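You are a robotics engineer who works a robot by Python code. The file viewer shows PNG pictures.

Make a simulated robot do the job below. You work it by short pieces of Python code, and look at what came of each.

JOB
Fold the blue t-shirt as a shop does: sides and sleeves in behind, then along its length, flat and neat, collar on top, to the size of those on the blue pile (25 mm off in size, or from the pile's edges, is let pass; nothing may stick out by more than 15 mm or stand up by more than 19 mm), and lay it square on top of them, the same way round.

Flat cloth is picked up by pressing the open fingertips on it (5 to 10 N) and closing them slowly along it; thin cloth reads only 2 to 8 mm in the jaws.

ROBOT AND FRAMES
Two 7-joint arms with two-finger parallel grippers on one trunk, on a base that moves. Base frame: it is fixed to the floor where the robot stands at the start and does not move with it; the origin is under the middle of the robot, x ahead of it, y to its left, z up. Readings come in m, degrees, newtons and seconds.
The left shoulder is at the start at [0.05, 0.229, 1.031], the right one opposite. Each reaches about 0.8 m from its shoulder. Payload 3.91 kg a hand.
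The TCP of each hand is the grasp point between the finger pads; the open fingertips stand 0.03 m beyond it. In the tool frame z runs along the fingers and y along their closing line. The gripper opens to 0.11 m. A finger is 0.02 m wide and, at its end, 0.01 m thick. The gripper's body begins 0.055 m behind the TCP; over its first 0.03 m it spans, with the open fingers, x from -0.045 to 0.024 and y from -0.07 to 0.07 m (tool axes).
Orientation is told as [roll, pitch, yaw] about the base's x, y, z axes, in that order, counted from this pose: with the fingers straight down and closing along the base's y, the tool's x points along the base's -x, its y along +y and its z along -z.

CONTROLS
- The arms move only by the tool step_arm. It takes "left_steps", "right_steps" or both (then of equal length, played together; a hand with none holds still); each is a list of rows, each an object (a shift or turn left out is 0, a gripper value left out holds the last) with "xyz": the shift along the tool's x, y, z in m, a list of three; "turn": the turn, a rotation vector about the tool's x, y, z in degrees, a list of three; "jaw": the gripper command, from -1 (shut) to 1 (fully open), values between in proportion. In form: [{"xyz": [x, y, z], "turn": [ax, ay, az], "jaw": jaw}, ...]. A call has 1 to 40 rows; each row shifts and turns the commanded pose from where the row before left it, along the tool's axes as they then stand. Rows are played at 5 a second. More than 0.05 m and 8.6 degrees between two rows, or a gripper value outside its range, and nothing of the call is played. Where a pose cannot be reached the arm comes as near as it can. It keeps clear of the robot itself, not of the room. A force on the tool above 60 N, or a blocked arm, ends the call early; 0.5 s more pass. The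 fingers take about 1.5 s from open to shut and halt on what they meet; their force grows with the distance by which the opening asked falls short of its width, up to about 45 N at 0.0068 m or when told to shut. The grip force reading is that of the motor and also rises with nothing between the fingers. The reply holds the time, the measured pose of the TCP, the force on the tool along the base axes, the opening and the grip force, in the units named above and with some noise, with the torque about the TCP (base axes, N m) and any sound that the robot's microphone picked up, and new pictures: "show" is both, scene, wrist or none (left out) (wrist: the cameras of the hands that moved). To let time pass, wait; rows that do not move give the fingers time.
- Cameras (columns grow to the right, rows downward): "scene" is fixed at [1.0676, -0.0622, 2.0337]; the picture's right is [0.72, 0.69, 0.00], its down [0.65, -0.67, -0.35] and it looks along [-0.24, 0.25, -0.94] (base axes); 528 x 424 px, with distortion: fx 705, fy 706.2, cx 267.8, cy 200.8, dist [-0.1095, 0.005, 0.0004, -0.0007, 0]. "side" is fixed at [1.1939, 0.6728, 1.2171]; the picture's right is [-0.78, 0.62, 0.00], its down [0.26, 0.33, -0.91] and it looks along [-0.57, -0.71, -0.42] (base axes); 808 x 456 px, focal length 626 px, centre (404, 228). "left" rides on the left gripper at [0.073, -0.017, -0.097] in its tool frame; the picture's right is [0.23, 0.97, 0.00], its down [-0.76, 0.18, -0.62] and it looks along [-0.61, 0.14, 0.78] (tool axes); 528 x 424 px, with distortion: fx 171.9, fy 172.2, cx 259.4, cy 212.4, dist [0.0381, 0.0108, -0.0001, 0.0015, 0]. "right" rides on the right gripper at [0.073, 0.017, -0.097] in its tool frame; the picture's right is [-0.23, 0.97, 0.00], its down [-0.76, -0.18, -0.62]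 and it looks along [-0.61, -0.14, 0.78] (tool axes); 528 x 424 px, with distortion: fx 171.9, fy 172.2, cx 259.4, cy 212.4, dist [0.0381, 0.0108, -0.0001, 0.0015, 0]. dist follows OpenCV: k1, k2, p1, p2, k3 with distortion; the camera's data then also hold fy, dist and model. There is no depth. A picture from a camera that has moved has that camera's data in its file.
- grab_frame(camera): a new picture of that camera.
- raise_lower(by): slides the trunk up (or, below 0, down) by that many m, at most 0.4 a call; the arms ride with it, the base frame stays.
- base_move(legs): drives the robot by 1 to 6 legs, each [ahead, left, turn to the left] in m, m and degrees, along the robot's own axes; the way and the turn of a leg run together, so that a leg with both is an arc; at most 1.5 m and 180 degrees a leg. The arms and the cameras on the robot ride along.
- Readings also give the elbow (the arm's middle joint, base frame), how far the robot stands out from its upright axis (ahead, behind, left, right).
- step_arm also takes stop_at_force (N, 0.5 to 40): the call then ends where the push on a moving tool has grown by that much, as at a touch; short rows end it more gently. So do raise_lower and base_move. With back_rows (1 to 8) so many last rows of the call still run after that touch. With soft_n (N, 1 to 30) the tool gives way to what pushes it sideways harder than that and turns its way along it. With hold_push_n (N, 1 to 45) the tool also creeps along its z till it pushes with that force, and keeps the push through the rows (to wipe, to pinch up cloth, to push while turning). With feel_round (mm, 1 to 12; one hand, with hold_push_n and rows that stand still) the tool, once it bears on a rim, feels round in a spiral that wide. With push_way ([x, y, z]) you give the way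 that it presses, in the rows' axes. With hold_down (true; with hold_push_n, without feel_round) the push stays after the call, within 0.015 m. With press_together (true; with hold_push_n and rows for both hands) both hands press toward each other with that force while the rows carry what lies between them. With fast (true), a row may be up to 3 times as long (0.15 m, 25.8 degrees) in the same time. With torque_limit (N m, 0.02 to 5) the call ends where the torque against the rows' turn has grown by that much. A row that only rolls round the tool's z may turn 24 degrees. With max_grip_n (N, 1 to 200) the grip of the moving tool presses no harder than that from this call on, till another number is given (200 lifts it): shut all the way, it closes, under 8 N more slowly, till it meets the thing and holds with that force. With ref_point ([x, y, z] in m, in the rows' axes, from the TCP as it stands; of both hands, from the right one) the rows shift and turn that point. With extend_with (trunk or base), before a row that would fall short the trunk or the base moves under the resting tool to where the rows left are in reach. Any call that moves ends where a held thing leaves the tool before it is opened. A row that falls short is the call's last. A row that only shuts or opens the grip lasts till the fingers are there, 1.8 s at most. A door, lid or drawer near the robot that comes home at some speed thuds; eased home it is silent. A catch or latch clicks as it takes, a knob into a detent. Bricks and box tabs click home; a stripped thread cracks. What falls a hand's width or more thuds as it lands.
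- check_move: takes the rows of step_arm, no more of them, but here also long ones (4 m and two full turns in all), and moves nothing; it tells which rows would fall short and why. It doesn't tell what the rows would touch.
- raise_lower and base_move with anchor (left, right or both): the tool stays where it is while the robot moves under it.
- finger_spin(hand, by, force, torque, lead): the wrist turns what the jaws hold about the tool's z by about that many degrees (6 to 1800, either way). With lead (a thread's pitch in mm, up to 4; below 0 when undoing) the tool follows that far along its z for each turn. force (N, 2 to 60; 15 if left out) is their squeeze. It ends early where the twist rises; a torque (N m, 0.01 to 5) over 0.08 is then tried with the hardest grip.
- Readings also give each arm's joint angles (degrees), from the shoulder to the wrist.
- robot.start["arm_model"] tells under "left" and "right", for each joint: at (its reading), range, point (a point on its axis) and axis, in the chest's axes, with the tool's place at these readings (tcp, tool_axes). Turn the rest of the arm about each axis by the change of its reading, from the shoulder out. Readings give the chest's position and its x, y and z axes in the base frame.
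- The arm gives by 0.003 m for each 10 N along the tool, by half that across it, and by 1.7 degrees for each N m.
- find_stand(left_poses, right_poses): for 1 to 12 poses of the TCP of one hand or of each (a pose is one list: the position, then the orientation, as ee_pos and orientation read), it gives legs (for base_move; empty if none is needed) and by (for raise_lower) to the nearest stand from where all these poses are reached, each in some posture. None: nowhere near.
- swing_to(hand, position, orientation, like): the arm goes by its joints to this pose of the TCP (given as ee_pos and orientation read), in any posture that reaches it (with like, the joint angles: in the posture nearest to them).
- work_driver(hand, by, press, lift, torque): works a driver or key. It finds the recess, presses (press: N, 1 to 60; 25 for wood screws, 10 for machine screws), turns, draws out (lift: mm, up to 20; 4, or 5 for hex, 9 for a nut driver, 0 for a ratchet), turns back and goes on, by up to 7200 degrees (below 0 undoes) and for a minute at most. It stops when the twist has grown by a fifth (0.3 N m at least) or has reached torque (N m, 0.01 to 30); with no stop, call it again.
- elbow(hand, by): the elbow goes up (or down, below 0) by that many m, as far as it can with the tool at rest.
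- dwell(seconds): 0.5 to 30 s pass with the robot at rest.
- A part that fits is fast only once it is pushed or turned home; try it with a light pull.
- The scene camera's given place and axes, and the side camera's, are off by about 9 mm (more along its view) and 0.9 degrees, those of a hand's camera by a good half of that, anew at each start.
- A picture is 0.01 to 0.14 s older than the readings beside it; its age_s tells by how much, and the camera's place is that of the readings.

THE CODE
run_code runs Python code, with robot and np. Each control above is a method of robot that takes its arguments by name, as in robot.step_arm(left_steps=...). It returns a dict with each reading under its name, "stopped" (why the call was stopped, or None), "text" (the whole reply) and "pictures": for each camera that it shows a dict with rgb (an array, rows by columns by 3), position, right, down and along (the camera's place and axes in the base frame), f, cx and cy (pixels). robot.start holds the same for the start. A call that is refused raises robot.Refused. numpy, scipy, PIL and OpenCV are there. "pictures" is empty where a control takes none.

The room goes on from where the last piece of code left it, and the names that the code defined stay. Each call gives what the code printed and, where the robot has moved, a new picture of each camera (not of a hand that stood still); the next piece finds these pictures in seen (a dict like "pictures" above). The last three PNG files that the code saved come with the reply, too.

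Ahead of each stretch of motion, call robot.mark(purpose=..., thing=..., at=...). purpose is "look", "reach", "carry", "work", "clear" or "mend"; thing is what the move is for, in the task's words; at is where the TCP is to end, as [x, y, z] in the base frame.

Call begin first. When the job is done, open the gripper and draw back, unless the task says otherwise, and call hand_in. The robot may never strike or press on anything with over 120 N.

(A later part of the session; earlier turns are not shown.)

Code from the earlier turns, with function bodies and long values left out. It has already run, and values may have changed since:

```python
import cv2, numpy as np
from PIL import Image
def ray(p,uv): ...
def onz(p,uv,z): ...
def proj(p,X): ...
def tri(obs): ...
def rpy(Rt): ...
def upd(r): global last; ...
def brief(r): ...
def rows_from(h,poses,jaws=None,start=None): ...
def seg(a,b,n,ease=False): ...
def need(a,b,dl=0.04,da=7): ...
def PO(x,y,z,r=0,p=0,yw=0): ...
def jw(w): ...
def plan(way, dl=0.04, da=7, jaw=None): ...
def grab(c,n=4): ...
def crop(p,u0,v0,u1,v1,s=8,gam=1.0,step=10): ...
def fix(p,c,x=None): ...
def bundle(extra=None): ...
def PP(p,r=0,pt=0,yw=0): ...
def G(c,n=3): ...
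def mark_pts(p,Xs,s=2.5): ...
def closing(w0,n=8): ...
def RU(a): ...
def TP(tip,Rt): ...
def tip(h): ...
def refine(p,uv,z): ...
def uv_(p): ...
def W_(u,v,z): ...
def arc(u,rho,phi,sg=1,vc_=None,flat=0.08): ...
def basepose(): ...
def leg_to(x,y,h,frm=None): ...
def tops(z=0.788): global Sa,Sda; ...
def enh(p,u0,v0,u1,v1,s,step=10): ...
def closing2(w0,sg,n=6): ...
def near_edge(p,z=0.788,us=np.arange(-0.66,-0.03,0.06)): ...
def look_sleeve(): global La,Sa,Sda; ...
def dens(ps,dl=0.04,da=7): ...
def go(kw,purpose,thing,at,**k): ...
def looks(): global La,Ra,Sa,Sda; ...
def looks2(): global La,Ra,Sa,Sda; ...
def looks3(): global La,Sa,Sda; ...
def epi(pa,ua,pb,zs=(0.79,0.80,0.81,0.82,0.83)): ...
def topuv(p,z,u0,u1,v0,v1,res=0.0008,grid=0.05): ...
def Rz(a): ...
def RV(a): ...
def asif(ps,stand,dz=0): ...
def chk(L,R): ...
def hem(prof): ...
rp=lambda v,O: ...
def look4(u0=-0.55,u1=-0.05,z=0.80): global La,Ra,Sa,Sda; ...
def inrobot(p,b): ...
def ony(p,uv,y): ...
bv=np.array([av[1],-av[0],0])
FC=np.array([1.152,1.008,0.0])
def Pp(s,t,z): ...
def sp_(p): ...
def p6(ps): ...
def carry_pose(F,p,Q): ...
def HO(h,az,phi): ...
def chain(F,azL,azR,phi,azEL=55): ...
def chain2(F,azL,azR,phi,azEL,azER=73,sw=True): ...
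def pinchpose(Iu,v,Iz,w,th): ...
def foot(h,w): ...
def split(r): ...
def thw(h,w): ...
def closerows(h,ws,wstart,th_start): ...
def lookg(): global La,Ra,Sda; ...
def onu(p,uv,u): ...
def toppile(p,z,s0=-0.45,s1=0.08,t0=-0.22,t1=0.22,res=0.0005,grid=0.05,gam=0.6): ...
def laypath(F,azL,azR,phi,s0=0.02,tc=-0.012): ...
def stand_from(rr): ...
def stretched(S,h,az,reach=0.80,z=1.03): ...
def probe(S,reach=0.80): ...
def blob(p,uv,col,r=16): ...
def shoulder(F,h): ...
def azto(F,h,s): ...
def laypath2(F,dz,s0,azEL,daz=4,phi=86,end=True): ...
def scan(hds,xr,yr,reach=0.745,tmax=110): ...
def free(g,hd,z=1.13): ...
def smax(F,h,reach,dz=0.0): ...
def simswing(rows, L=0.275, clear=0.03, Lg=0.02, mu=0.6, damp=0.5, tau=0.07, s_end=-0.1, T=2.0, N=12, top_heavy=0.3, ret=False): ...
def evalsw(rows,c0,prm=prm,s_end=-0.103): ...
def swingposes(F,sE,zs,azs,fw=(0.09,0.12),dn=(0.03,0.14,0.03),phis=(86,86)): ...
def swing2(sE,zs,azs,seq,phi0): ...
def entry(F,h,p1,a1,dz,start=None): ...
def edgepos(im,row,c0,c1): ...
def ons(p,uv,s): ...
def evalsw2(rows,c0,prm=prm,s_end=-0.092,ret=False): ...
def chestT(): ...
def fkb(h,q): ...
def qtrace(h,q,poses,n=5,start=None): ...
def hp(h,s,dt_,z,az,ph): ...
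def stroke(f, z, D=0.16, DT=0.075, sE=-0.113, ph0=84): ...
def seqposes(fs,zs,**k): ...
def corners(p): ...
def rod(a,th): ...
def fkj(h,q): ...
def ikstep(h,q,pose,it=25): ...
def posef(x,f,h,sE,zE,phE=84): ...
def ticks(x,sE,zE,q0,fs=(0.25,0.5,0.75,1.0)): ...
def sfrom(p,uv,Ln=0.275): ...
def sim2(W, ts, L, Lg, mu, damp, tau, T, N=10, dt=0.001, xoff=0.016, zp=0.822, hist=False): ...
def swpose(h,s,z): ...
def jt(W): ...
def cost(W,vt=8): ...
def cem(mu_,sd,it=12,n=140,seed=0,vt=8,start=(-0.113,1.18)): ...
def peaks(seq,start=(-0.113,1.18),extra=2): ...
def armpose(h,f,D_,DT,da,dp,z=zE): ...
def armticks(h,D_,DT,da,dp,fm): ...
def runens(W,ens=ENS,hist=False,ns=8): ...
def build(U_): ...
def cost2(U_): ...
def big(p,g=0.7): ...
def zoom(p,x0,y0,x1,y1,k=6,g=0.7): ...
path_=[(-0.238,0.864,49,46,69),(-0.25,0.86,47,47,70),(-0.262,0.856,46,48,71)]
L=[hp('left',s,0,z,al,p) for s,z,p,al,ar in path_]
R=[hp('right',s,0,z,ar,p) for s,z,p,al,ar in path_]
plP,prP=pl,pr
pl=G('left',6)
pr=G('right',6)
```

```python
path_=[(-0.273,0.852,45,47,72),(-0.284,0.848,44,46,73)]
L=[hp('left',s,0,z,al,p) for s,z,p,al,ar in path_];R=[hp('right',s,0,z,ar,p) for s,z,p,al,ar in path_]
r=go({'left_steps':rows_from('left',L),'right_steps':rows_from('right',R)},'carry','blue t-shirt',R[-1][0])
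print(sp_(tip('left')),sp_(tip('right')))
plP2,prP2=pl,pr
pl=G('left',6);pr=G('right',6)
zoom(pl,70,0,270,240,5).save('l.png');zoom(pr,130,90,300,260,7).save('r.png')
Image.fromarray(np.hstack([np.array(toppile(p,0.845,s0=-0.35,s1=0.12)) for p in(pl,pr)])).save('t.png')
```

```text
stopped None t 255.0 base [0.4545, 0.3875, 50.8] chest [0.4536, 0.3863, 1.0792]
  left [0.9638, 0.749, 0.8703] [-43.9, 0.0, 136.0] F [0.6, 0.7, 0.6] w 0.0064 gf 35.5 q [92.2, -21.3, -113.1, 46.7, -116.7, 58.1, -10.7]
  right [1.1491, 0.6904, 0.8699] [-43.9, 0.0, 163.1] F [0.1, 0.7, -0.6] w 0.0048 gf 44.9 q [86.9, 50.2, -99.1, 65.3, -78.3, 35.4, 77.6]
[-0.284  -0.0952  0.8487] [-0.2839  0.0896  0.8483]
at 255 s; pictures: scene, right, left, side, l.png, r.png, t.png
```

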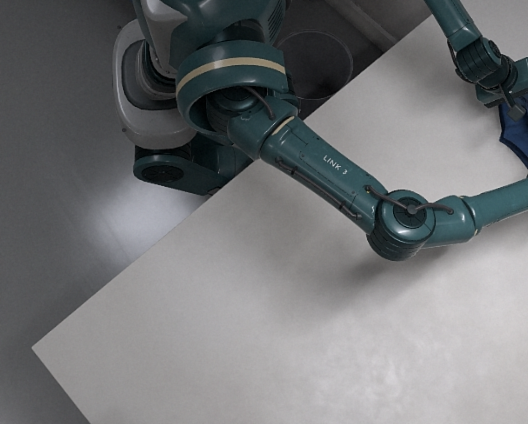

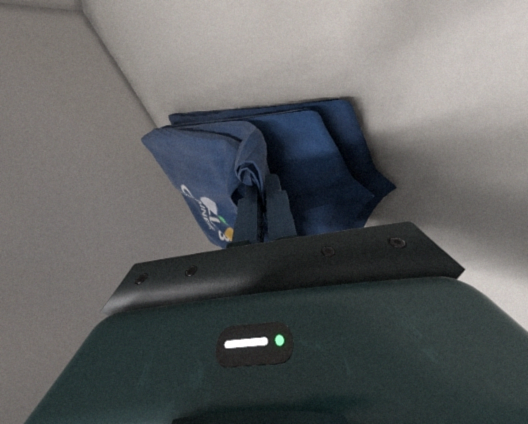

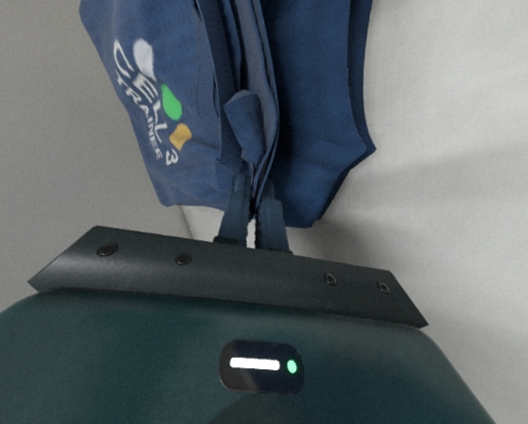

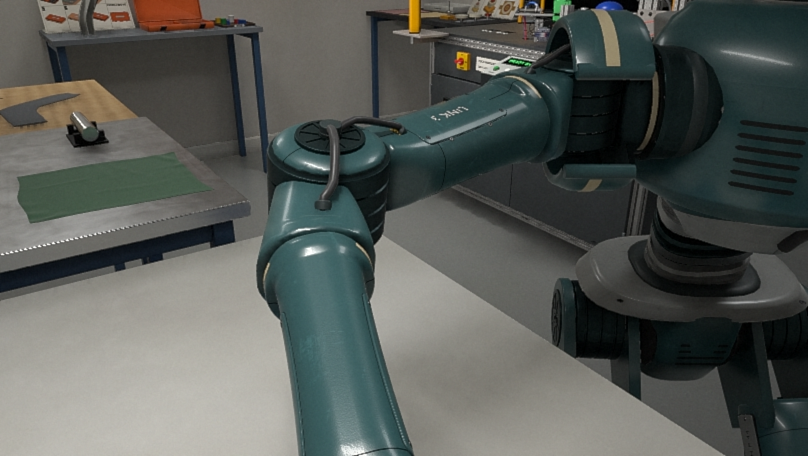

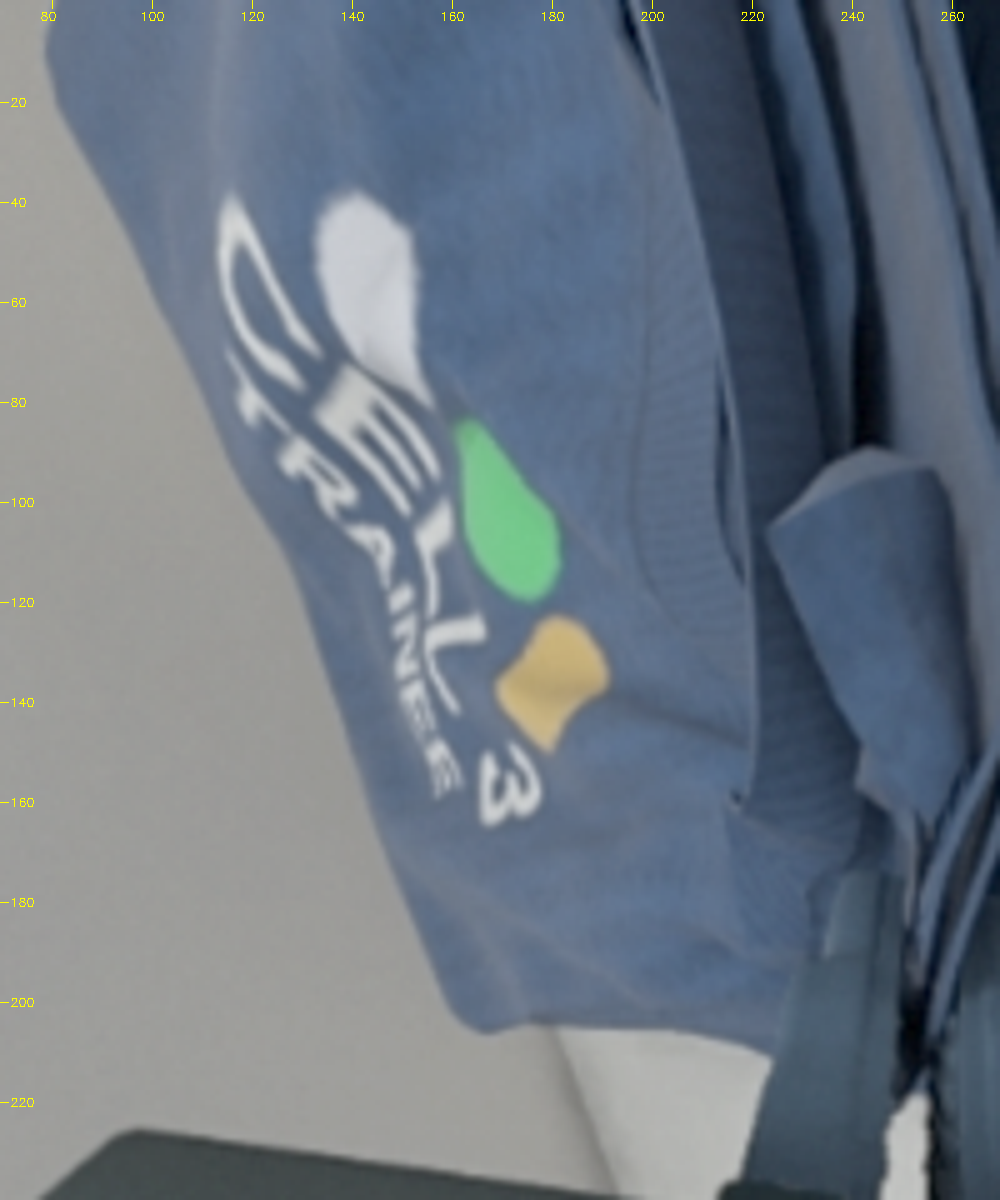

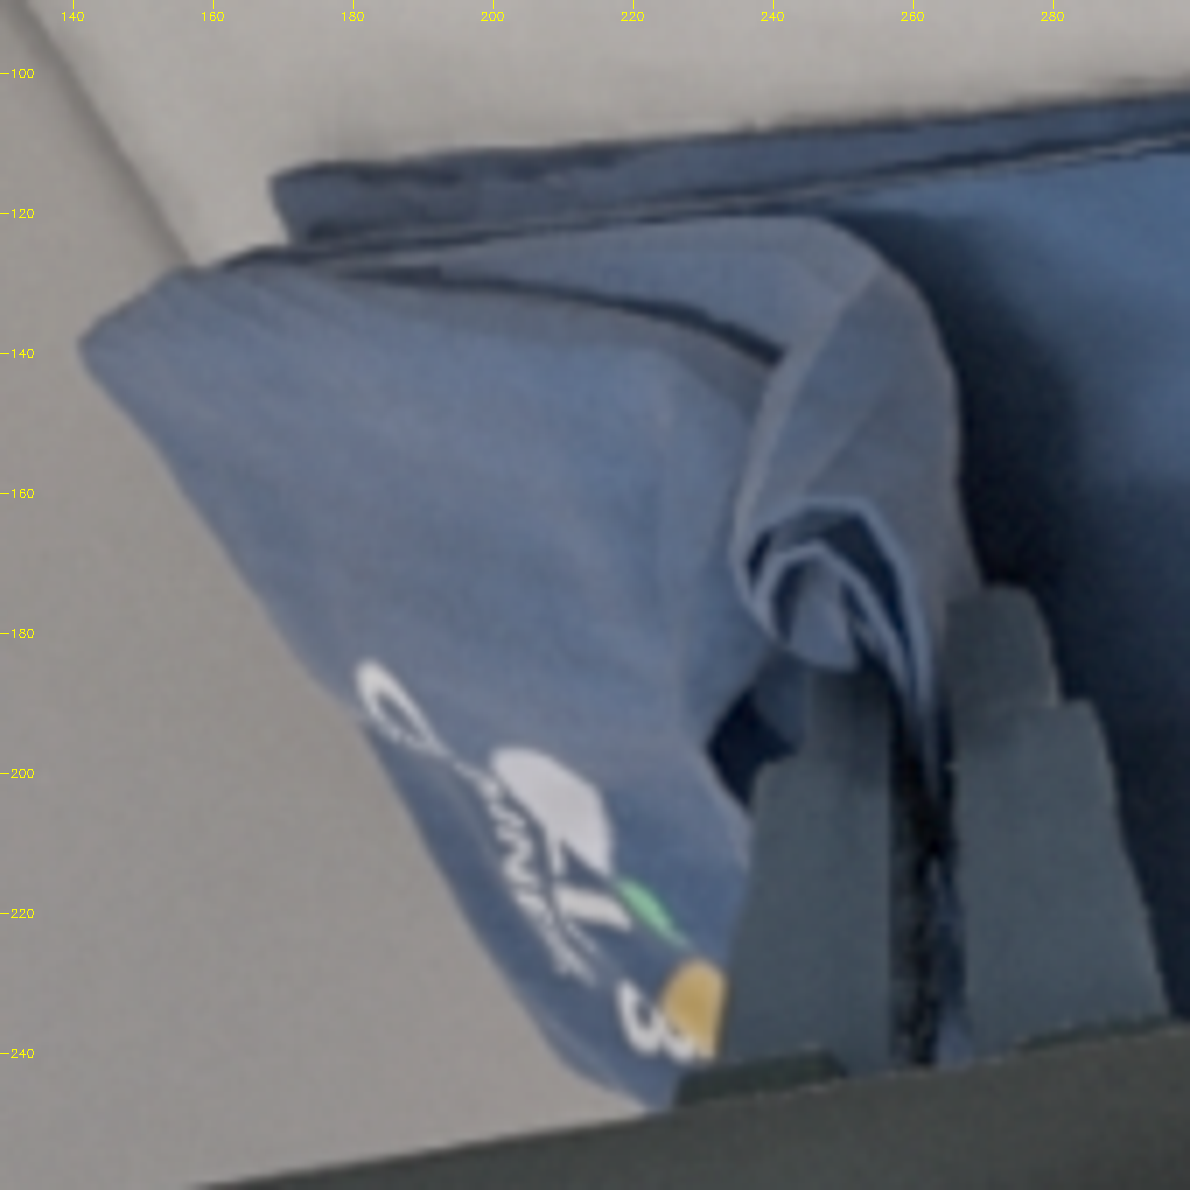

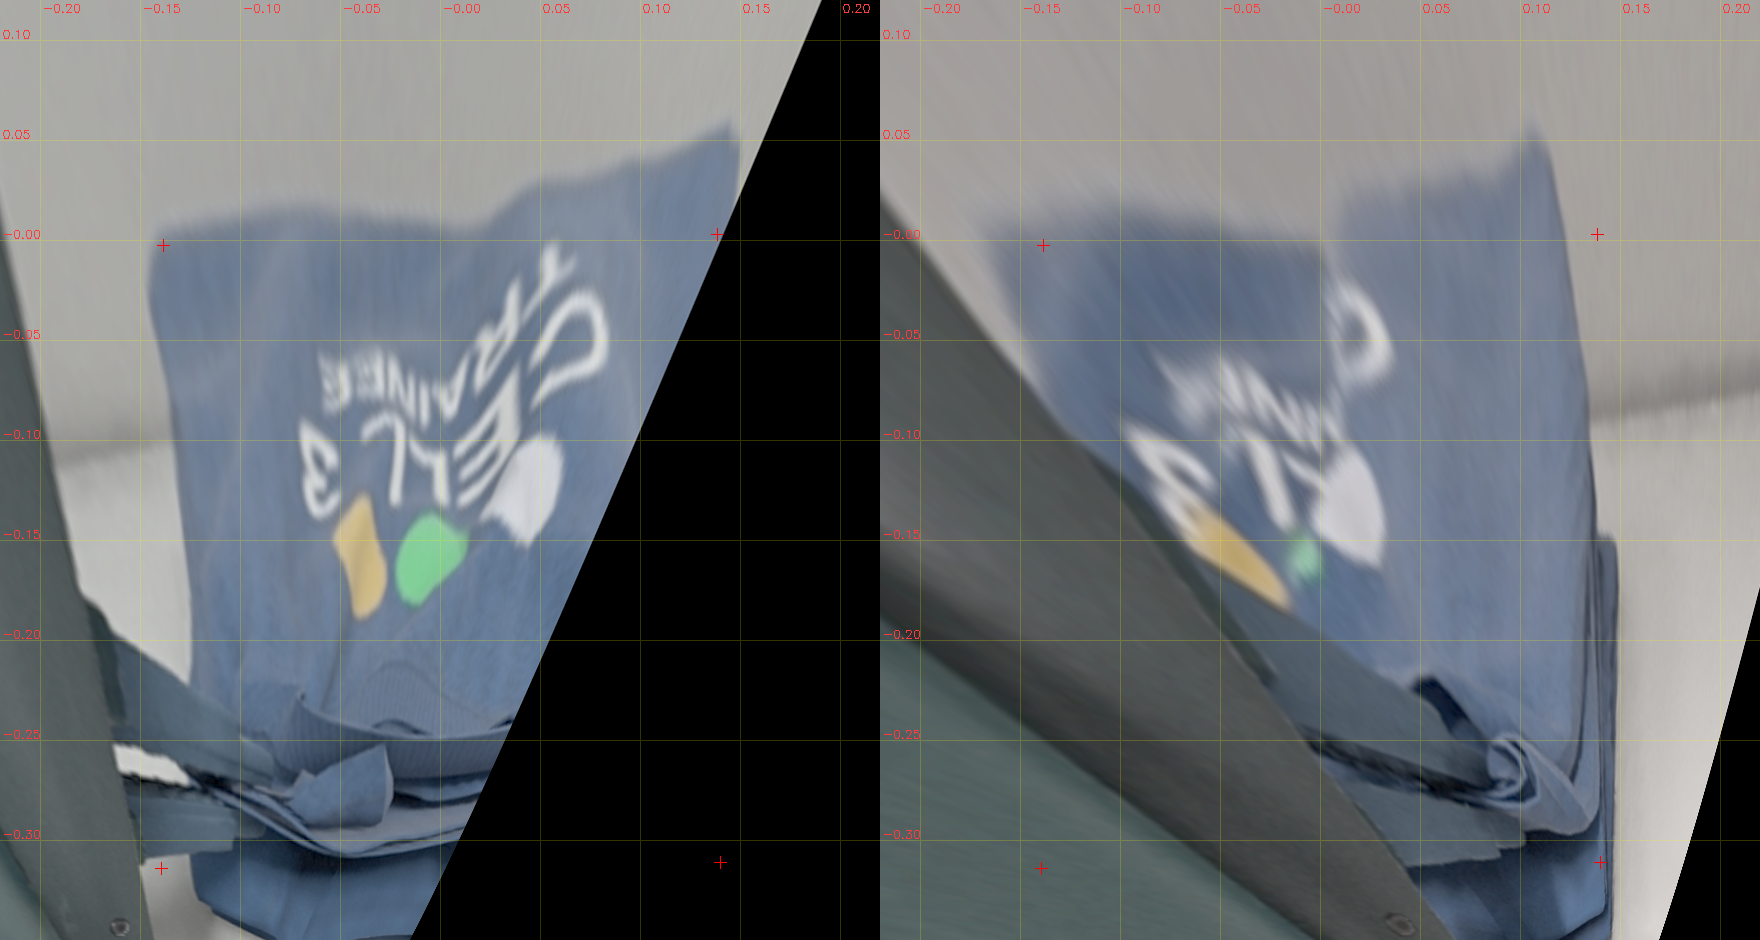

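```python
for nm,a,b_ in[('C top',(116,38.5),(182,184)),('blob top',(141,38),(202,196.5)),('far corner',(79,10),(141,139)),('green tip',(163,84),(218,215.5)),('3 top',(174,149),(219,230.5)),('3 end',(168,164.5),(222,240)),('near corner',(161,203),(210,241)),('E end',(158,159),(212,229)),('yellow top',(181,123),(230,227))]:
    X,e=tri([(pl,a),(pr,b_)]);print(nm,sp_(X),e)
for s in(-0.02,0,0.02):
  for z in(0.785,0.80,0.815,0.83,0.845): print(s,z,'R far',proj(pr,Pp(s,0.13,z))[0].round(0),'L near',proj(pl,Pp(s,-0.14,z))[0].round(0))
for t in(0.125,0.135,0.145):
    o_,d=ray(pr,(169,115));print(t,sp_(o_+d*(t-(o_-FC)@bv)/(d@bv)))
print(sp_(tri([(pr,(169,115)),(prP2,(185,117)),(prP,(213,118))])[0]))
print(sp_(pl['position']),sp_(pr['position']))
print('wall line',[sp_(onz(pl,u,0.782)) for u in[(180,206),(192,232)]],[sp_(onz(pr,u,0.782)) for u in[(156,127),(132,91)]])
```

```text
C top [-0.1131  0.0588  0.8614] [0.0004, 0.0004]
blob top [-0.1572  0.0453  0.8556] [0.0009, 0.0009]
far corner [-0.0135  0.1201  0.8575] [0.0015, 0.0015]
green tip [-0.1668  0.0086  0.851 ] [0.0002, 0.0002]
3 top [-0.126  -0.0509  0.8449] [0.003, 0.003]
3 end [-0.1294 -0.0699  0.8545] [0.0018, 0.0018]
near corner [-0.0295 -0.1372  0.8517] [0.0003, 0.0003]
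E end [-0.0924 -0.0614  0.8517] [0.0025, 0.0025]
yellow top [-0.1654 -0.0262  0.8412] [0.0005, 0.0005]
-0.02 0.785 R far [177. 119.] L near [193. 195.]
-0.02 0.8 R far [170. 122.] L near [186. 197.]
-0.02 0.815 R far [162. 125.] L near [179. 199.]
-0.02 0.83 R far [154. 127.] L near [172. 201.]
-0.02 0.845 R far [145. 130.] L near [164. 203.]
0 0.785 R far [173. 120.] L near [188. 194.]
0 0.8 R far [166. 122.] L near [182. 196.]
0 0.815 R far [158. 125.] L near [175. 198.]
0 0.83 R far [150. 127.] L near [168. 200.]
0 0.845 R far [141. 130.] L near [160. 202.]
0.02 0.785 R far [169. 120.] L near [185. 194.]
0.02 0.8 R far [162. 122.] L near [178. 195.]
0.02 0.815 R far [154. 125.] L near [171. 197.]
0.02 0.83 R far [147. 127.] L near [164. 199.]
0.02 0.845 R far [138. 130.] L near [157. 201.]
0.125 [0.2223 0.125  0.7067]
0.135 [0.0568 0.135  0.7675]
0.145 [-0.1088  0.145   0.8282]
[0.004  0.1384 0.7865]
[-0.3843 -0.0653  0.9492] [-0.3847  0.1617  0.9295]
wall line [array([ 0.0773, -0.1793,  0.782 ]), array([ 0.0468, -0.2484,  0.782 ])] [array([0.1348, 0.1159, 0.782 ]), array([0.1561, 0.1884, 0.782 ])]
at 255 s; pictures: none, as the robot has not moved
```

```python
L=[hp('left',-0.285,0,0.841,46,44),hp('left',-0.286,0,0.836,46,44)];R=[hp('right',-0.285,0,0.841,73,44),hp('right',-0.286,0,0.836,73,44)]
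kw={'left_steps':rows_from('left',L),'right_steps':rows_from('right',R)}
for h in kw: kw[h].append({'jaw':float(jw(0.026))})
r=go(kw,'carry','blue t-shirt',R[-1][0])
pl=G('left',4);pr=G('right',4)
zoom(pl,130,0,380,260,4).save('l.png');zoom(pr,130,70,380,260,5).save('r.png')
```

```text
stopped None t 256.3 base [0.4545, 0.3875, 50.8] chest [0.4532, 0.3858, 1.0793]
  left [0.9627, 0.7464, 0.858] [-43.8, 0.2, 135.9] F [0.1, -2.5, 2.5] w 0.0255 gf 0.1 q [90.9, -21.5, -113.9, 46.6, -117.6, 57.4, -9.6]
  right [1.1492, 0.6884, 0.8594] [-44.1, -0.1, 163.1] F [0.1, 2.1, 2.2] w 0.0253 gf 0.0 q [85.5, 50.2, -98.9, 65.0, -78.0, 34.1, 76.8]
at 256 s; pictures: scene, right, left, side, l.png, r.png
```

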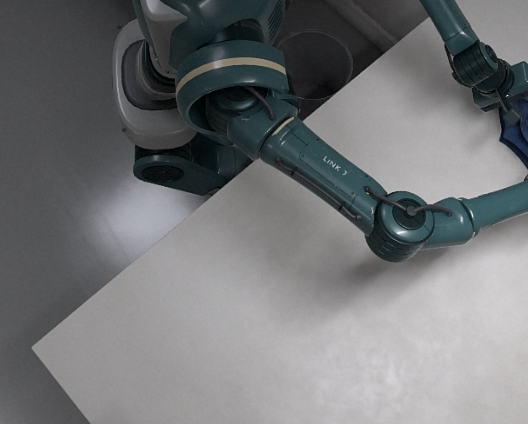

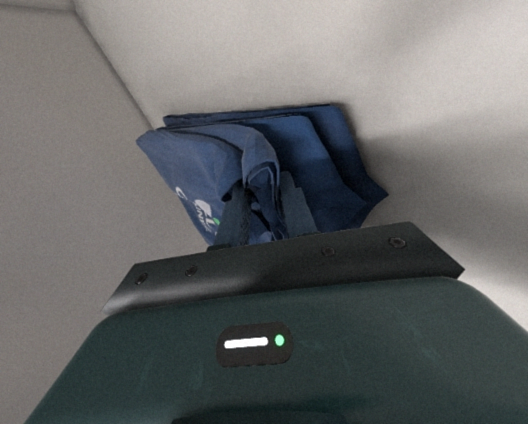

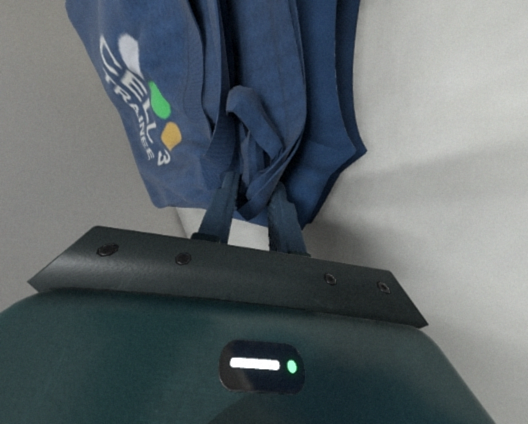

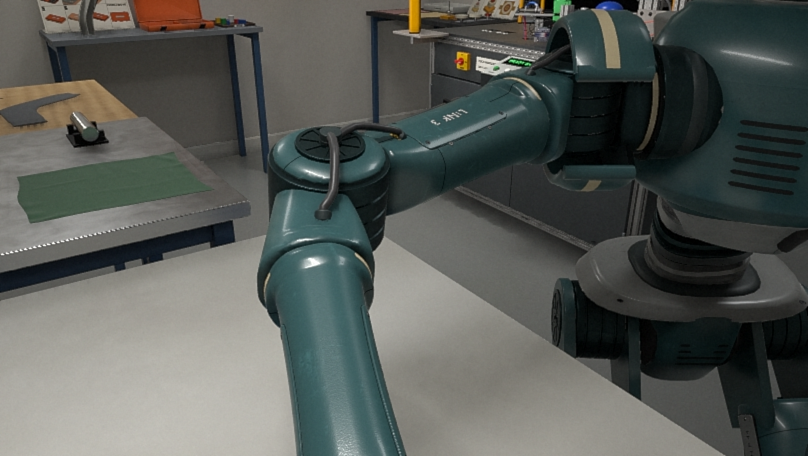

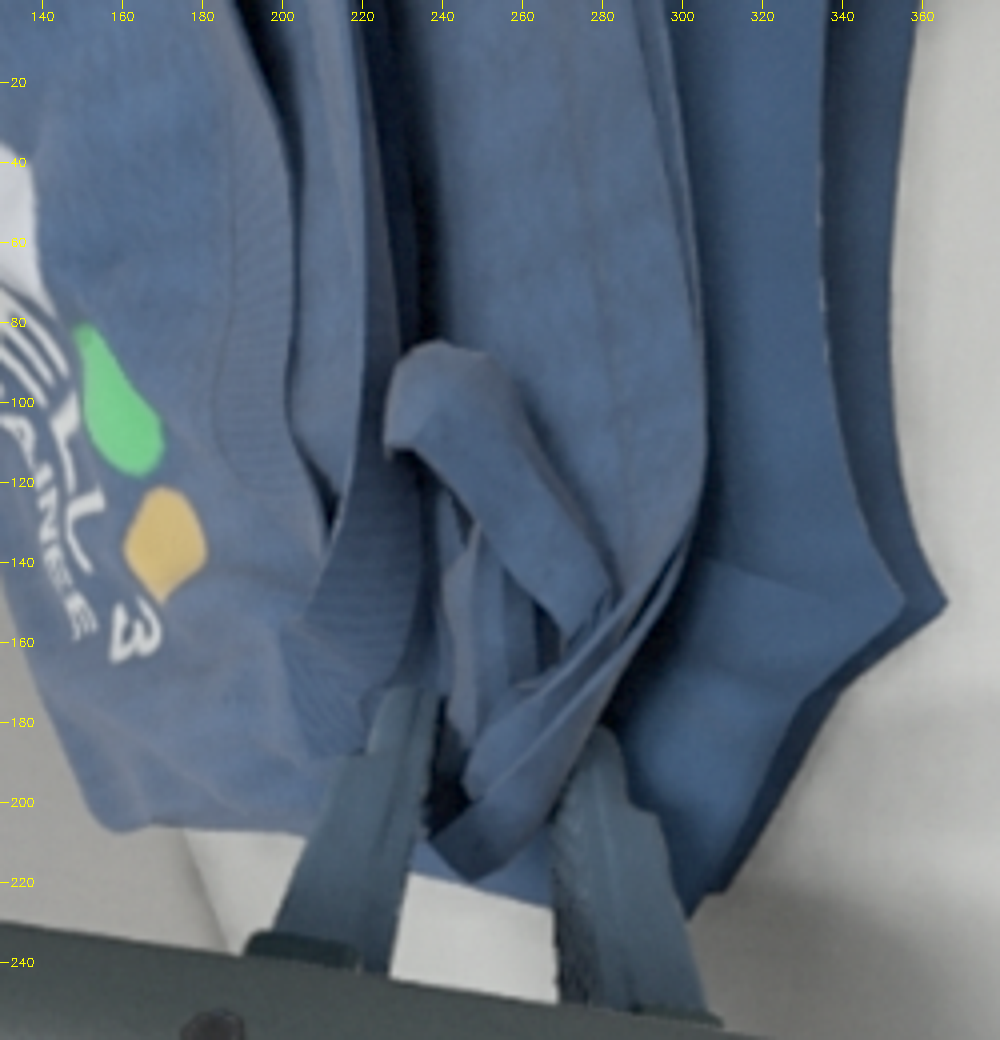

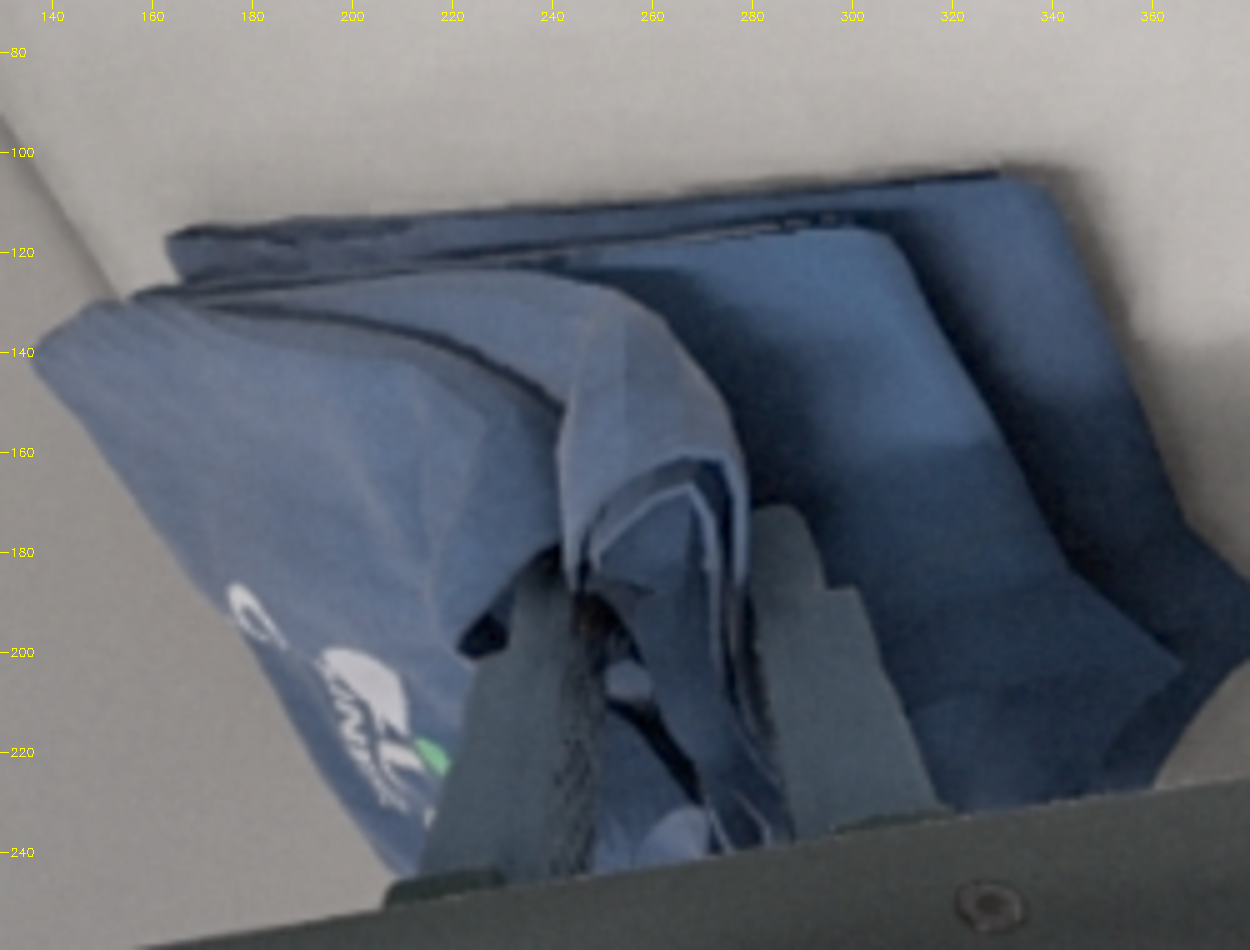

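```python
def tp_(h,s,t,z,az,ph): return TP(Pp(s,t,z),HO(h,az,ph))
L=[tp_('left',-0.298,-0.101,0.842,46,44),tp_('left',-0.313,-0.108,0.852,45,44),tp_('left',-0.326,-0.114,0.875,44,44),tp_('left',-0.32,-0.122,0.915,43,44),tp_('left',-0.30,-0.128,0.952,42,44),tp_('left',-0.28,-0.132,0.975,42,44)]
R=[tp_('right',-0.299,0.0895,0.842,73,44),tp_('right',-0.315,0.0895,0.852,73,44),tp_('right',-0.328,0.088,0.875,73,44),tp_('right',-0.322,0.083,0.915,73,44),tp_('right',-0.302,0.078,0.952,73,44),tp_('right',-0.28,0.073,0.975,73,44)]
r=go({'left_steps':rows_from('left',L),'right_steps':rows_from('right',R)},'clear','blue t-shirt',R[-1][0])
pl=G('left',6);pr=G('right',6)
big(pl).save('l.png');big(pr).save('r.png')
Image.fromarray(np.hstack([np.array(toppile(p,0.84,s0=-0.42,s1=0.08)) for p in(pl,pr)])).save('t.png')
```

```text
stopped None t 258.5 base [0.4545, 0.3875, 50.8] chest [0.4534, 0.3858, 1.0801]
  left [0.9292, 0.7648, 0.9955] [-44.1, 0.1, 132.3] F [0.2, -0.3, 0.2] w 0.0256 gf 0.1 q [106.9, -8.7, -104.5, 64.6, -109.8, 64.5, -16.2]
  right [1.1333, 0.6992, 0.9944] [-43.8, 0.3, 162.8] F [-0.3, 0.0, -0.4] w 0.0258 gf 0.1 q [100.7, 50.5, -98.2, 69.6, -81.0, 48.7, 85.7]
at 259 s; pictures: scene, right, left, side, l.png, r.png, t.png
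```

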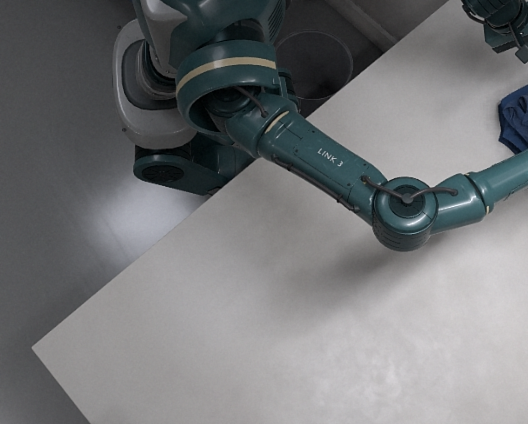

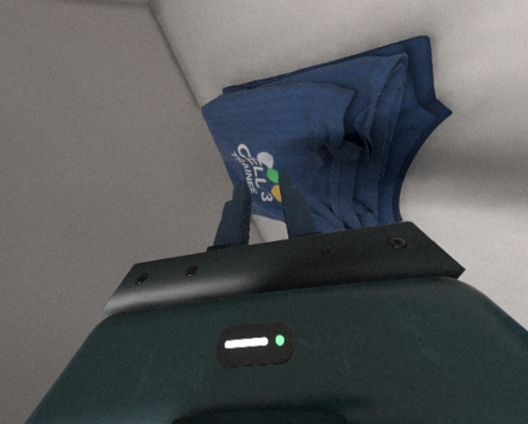

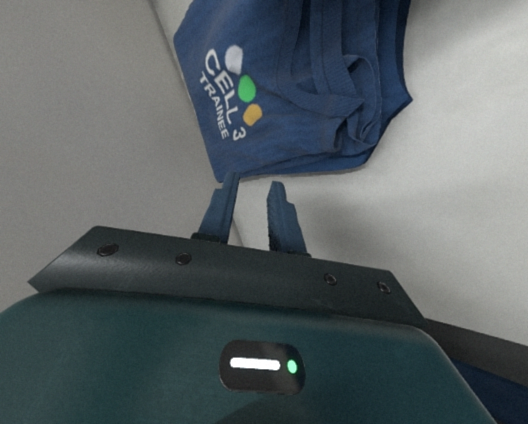

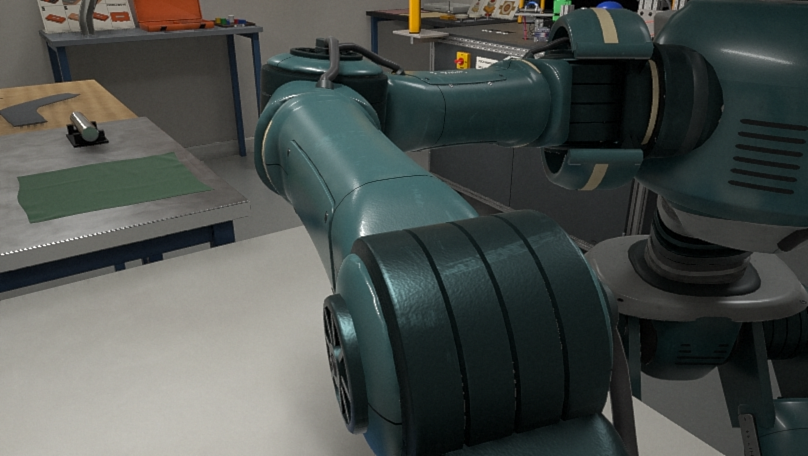

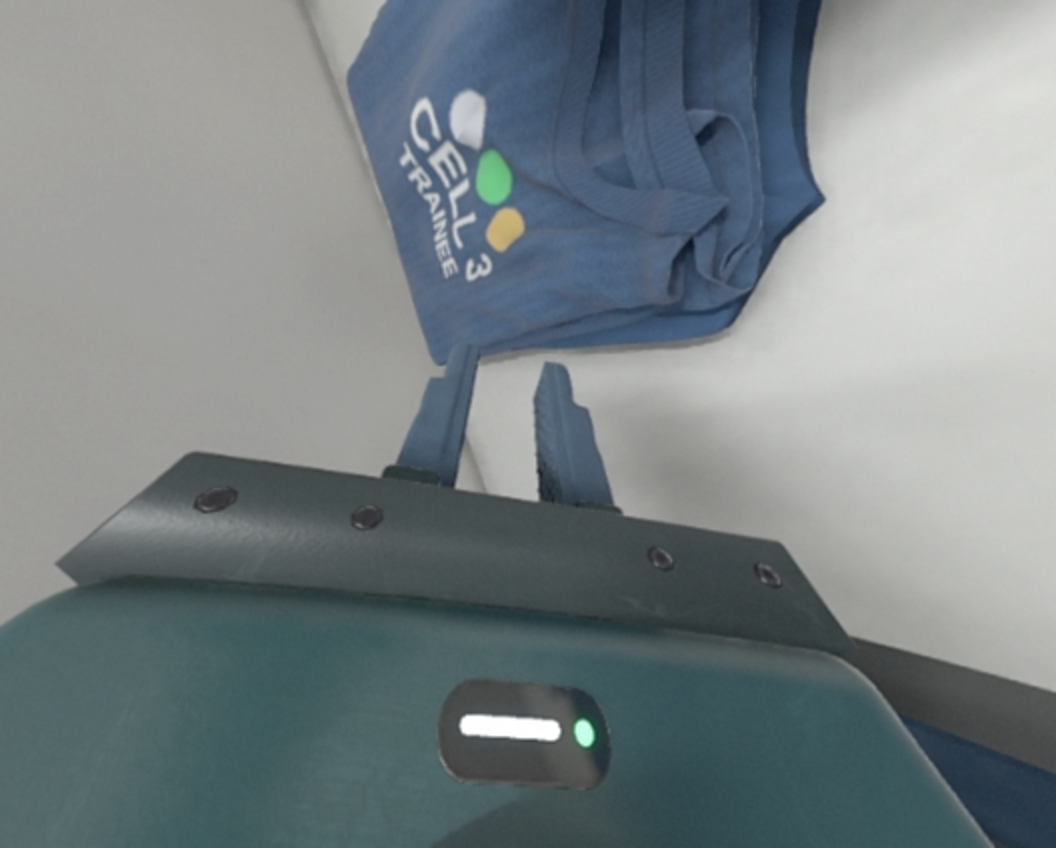

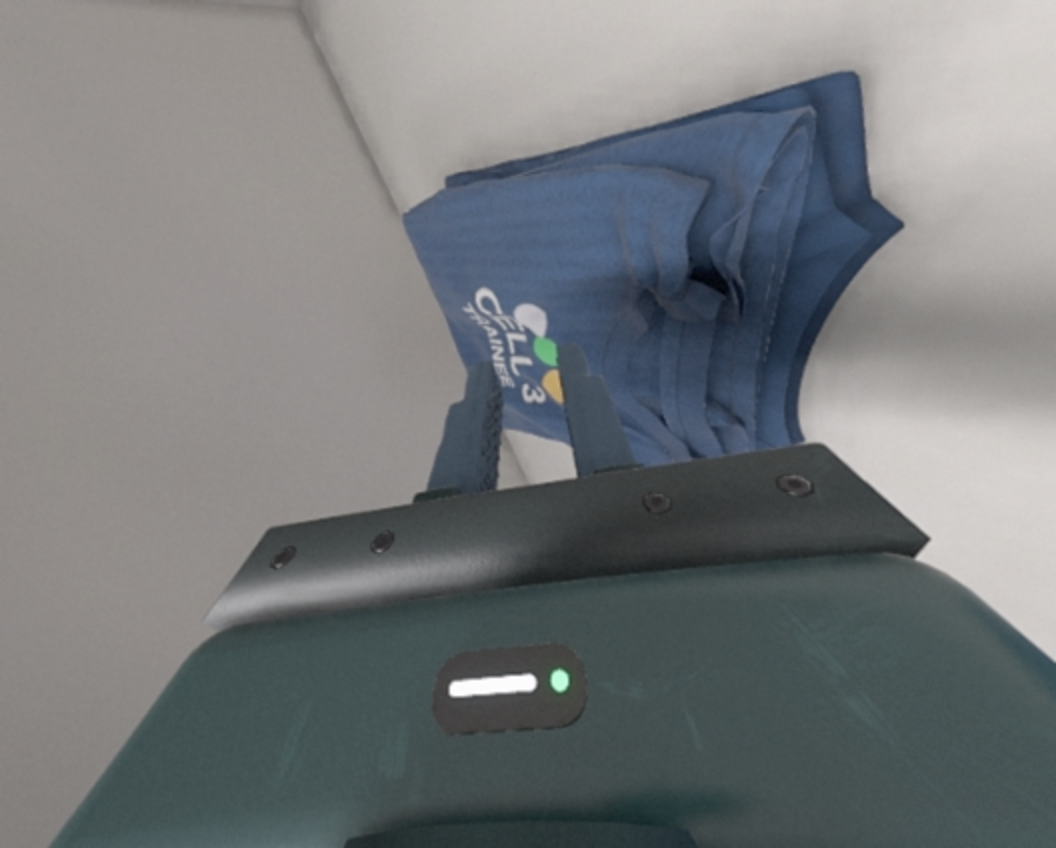

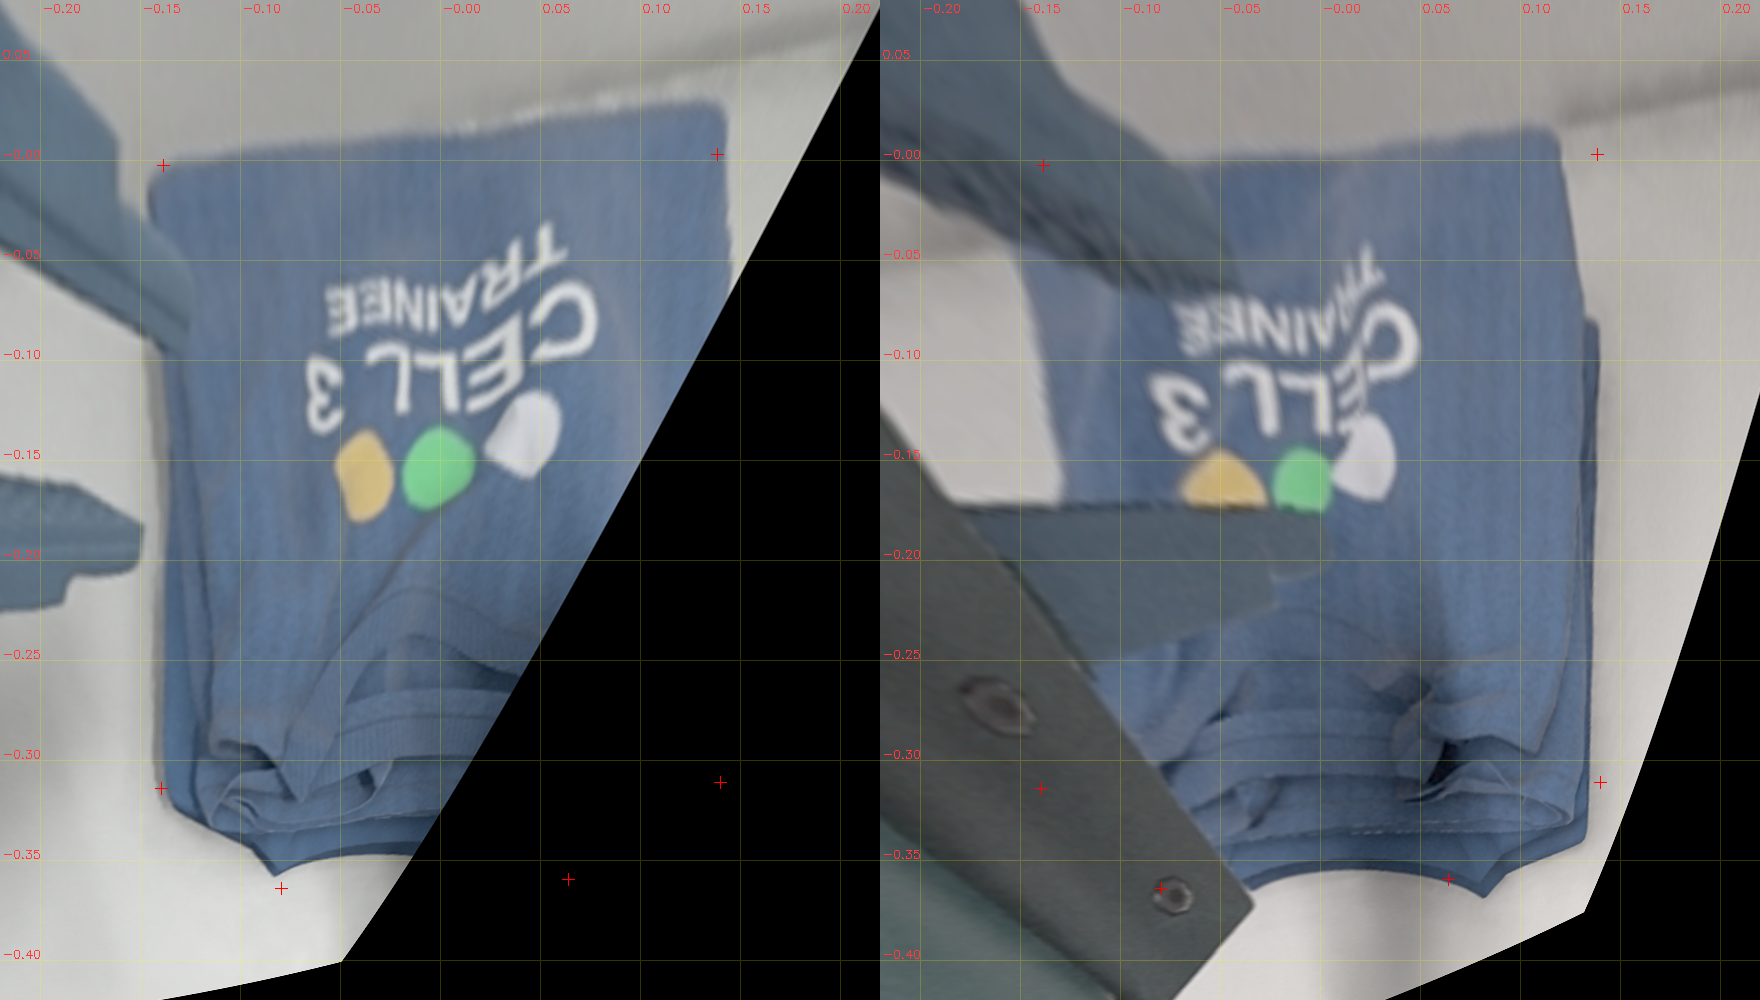

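```python
plR,prR=pl,pr
def ispic(v): return isinstance(v,dict) and 'rgb' in v and 'position' in v
for n,v in list(globals().items()):
    if ispic(v): print(n,v['rgb'].shape,np.round(v['position'],3))
    elif isinstance(v,dict) and v and all(ispic(x) for x in v.values()): print(n,'dict',{k:tuple(np.round(x['position'],2)) for k,x in v.items()})
pl=G('left',12);pr=G('right',12)
def zoom2(p,x0,y0,x1,y1,k=6):
    im=p['rgb'][y0:y1,x0:x1].astype(float);g=im[...,2]*0.6+im[...,1]*0.4;lo_,hi_=np.percentile(g[im[...,2]>1.3*im[...,0]],[0.5,99.7])
    q=dict(p);full=p['rgb'].astype(float);gg=np.clip((full[...,2]*0.6+full[...,1]*0.4-lo_)/(hi_-lo_),0,1);q['rgb']=np.repeat(gg[...,None],3,2)*255
    return zoom(q,x0,y0,x1,y1,k,1.0)
zoom2(pl,250,0,420,185,7).save('l.png');zoom2(pr,290,30,460,235,6).save('r.png')
sc=G('scene',8);zoom2(sc,470,70,528,170,10).save('s.png')
```

```text
seen dict {'scene': (np.float64(1.07), np.float64(-0.06), np.float64(2.03)), 'right': (np.float64(1.18), np.float64(0.6), np.float64(1.05)), 'left': (np.float64(0.94), np.float64(0.67), np.float64(1.08)), 'side': (np.float64(1.19), np.float64(0.67), np.float64(1.22))}
p (424, 528, 3) [0.968 0.798 1.21 ]
P0 dict {'scene': (np.float64(1.07), np.float64(-0.06), np.float64(2.03)), 'right': (np.float64(0.38), np.float64(-0.06), np.float64(1.16)), 'left': (np.float64(0.45), np.float64(0.27), np.float64(1.15)), 'side': (np.float64(1.19), np.float64(0.67), np.float64(1.22))}
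Sd (456, 808, 3) [1.194 0.673 1.217]
R_ (424, 528, 3) [ 0.376 -0.059  1.157]
P1 dict {'scene': (np.float64(1.07), np.float64(-0.06), np.float64(2.03)), 'right': (np.float64(0.57), np.float64(0.02), np.float64(1.16)), 'left': (np.float64(0.66), np.float64(0.34), np.float64(1.15)), 'side': (np.float64(1.19), np.float64(0.67), np.float64(1.22))}
S2 (424, 528, 3) [ 1.068 -0.062  2.034]
Sd2 (456, 808, 3) [1.194 0.673 1.217]
VW dict {'S': (np.float64(1.07), np.float64(-0.06), np.float64(2.03)), 'Sd': (np.float64(1.19), np.float64(0.67), np.float64(1.22)), 'L0': (np.float64(0.45), np.float64(0.27), np.float64(1.14)), 'L1': (np.float64(0.66), np.float64(0.34), np.float64(1.14)), 'L2': (np.float64(0.68), np.float64(0.51), np.float64(1.14)), 'R0': (np.float64(0.38), np.float64(-0.06), np.float64(1.16)), 'R2': (np.float64(0.57), np.float64(0.01), np.float64(1.16))}
pl (424, 528, 3) [0.937 0.674 1.074]
pr (424, 528, 3) [1.178 0.602 1.055]
La (424, 528, 3) [0.969 0.798 1.176]
Ra (424, 528, 3) [1.189 0.727 1.147]
Sda (456, 808, 3) [1.193 0.675 1.22 ]
Sa (424, 528, 3) [ 1.066 -0.065  2.034]
L3 (424, 528, 3) [0.872 0.313 1.094]
Lb (424, 528, 3) [0.677 0.322 0.975]
Sb (424, 528, 3) [ 1.066 -0.065  2.034]
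Sdb (456, 808, 3) [1.193 0.675 1.22 ]
Lc (424, 528, 3) [0.769 0.251 0.994]
S0 (424, 528, 3) [ 1.066 -0.065  2.034]
Sd0 (456, 808, 3) [1.193 0.675 1.22 ]
A0 (456, 808, 3) [1.193 0.675 1.22 ]
A1 (456, 808, 3) [0.863 0.08  1.22 ]
Sc1 (424, 528, 3) [ 0.489 -0.57   2.034]
RaP (424, 528, 3) [0.991 0.255 1.252]
RaQ (424, 528, 3) [1.053 0.432 1.252]
RaR (424, 528, 3) [0.977 0.642 1.262]
p_ (424, 528, 3) [0.968 0.798 1.179]
ps_ (424, 528, 3) [ 1.066 -0.065  2.034]
plA (424, 528, 3) [0.968 0.798 1.163]
plB (424, 528, 3) [0.969 0.798 1.196]
plC (424, 528, 3) [0.969 0.798 1.235]
prC (424, 528, 3) [1.188 0.726 1.205]
filmR (424, 528, 3) [1.191 0.726 1.177]
plP (424, 528, 3) [0.984 0.708 0.957]
prP (424, 528, 3) [1.196 0.637 0.937]
plP2 (424, 528, 3) [0.985 0.677 0.954]
prP2 (424, 528, 3) [1.196 0.61  0.934]
plR (424, 528, 3) [0.937 0.674 1.074]
prR (424, 528, 3) [1.178 0.602 1.055]
at 259 s; pictures: l.png, r.png, s.png
```

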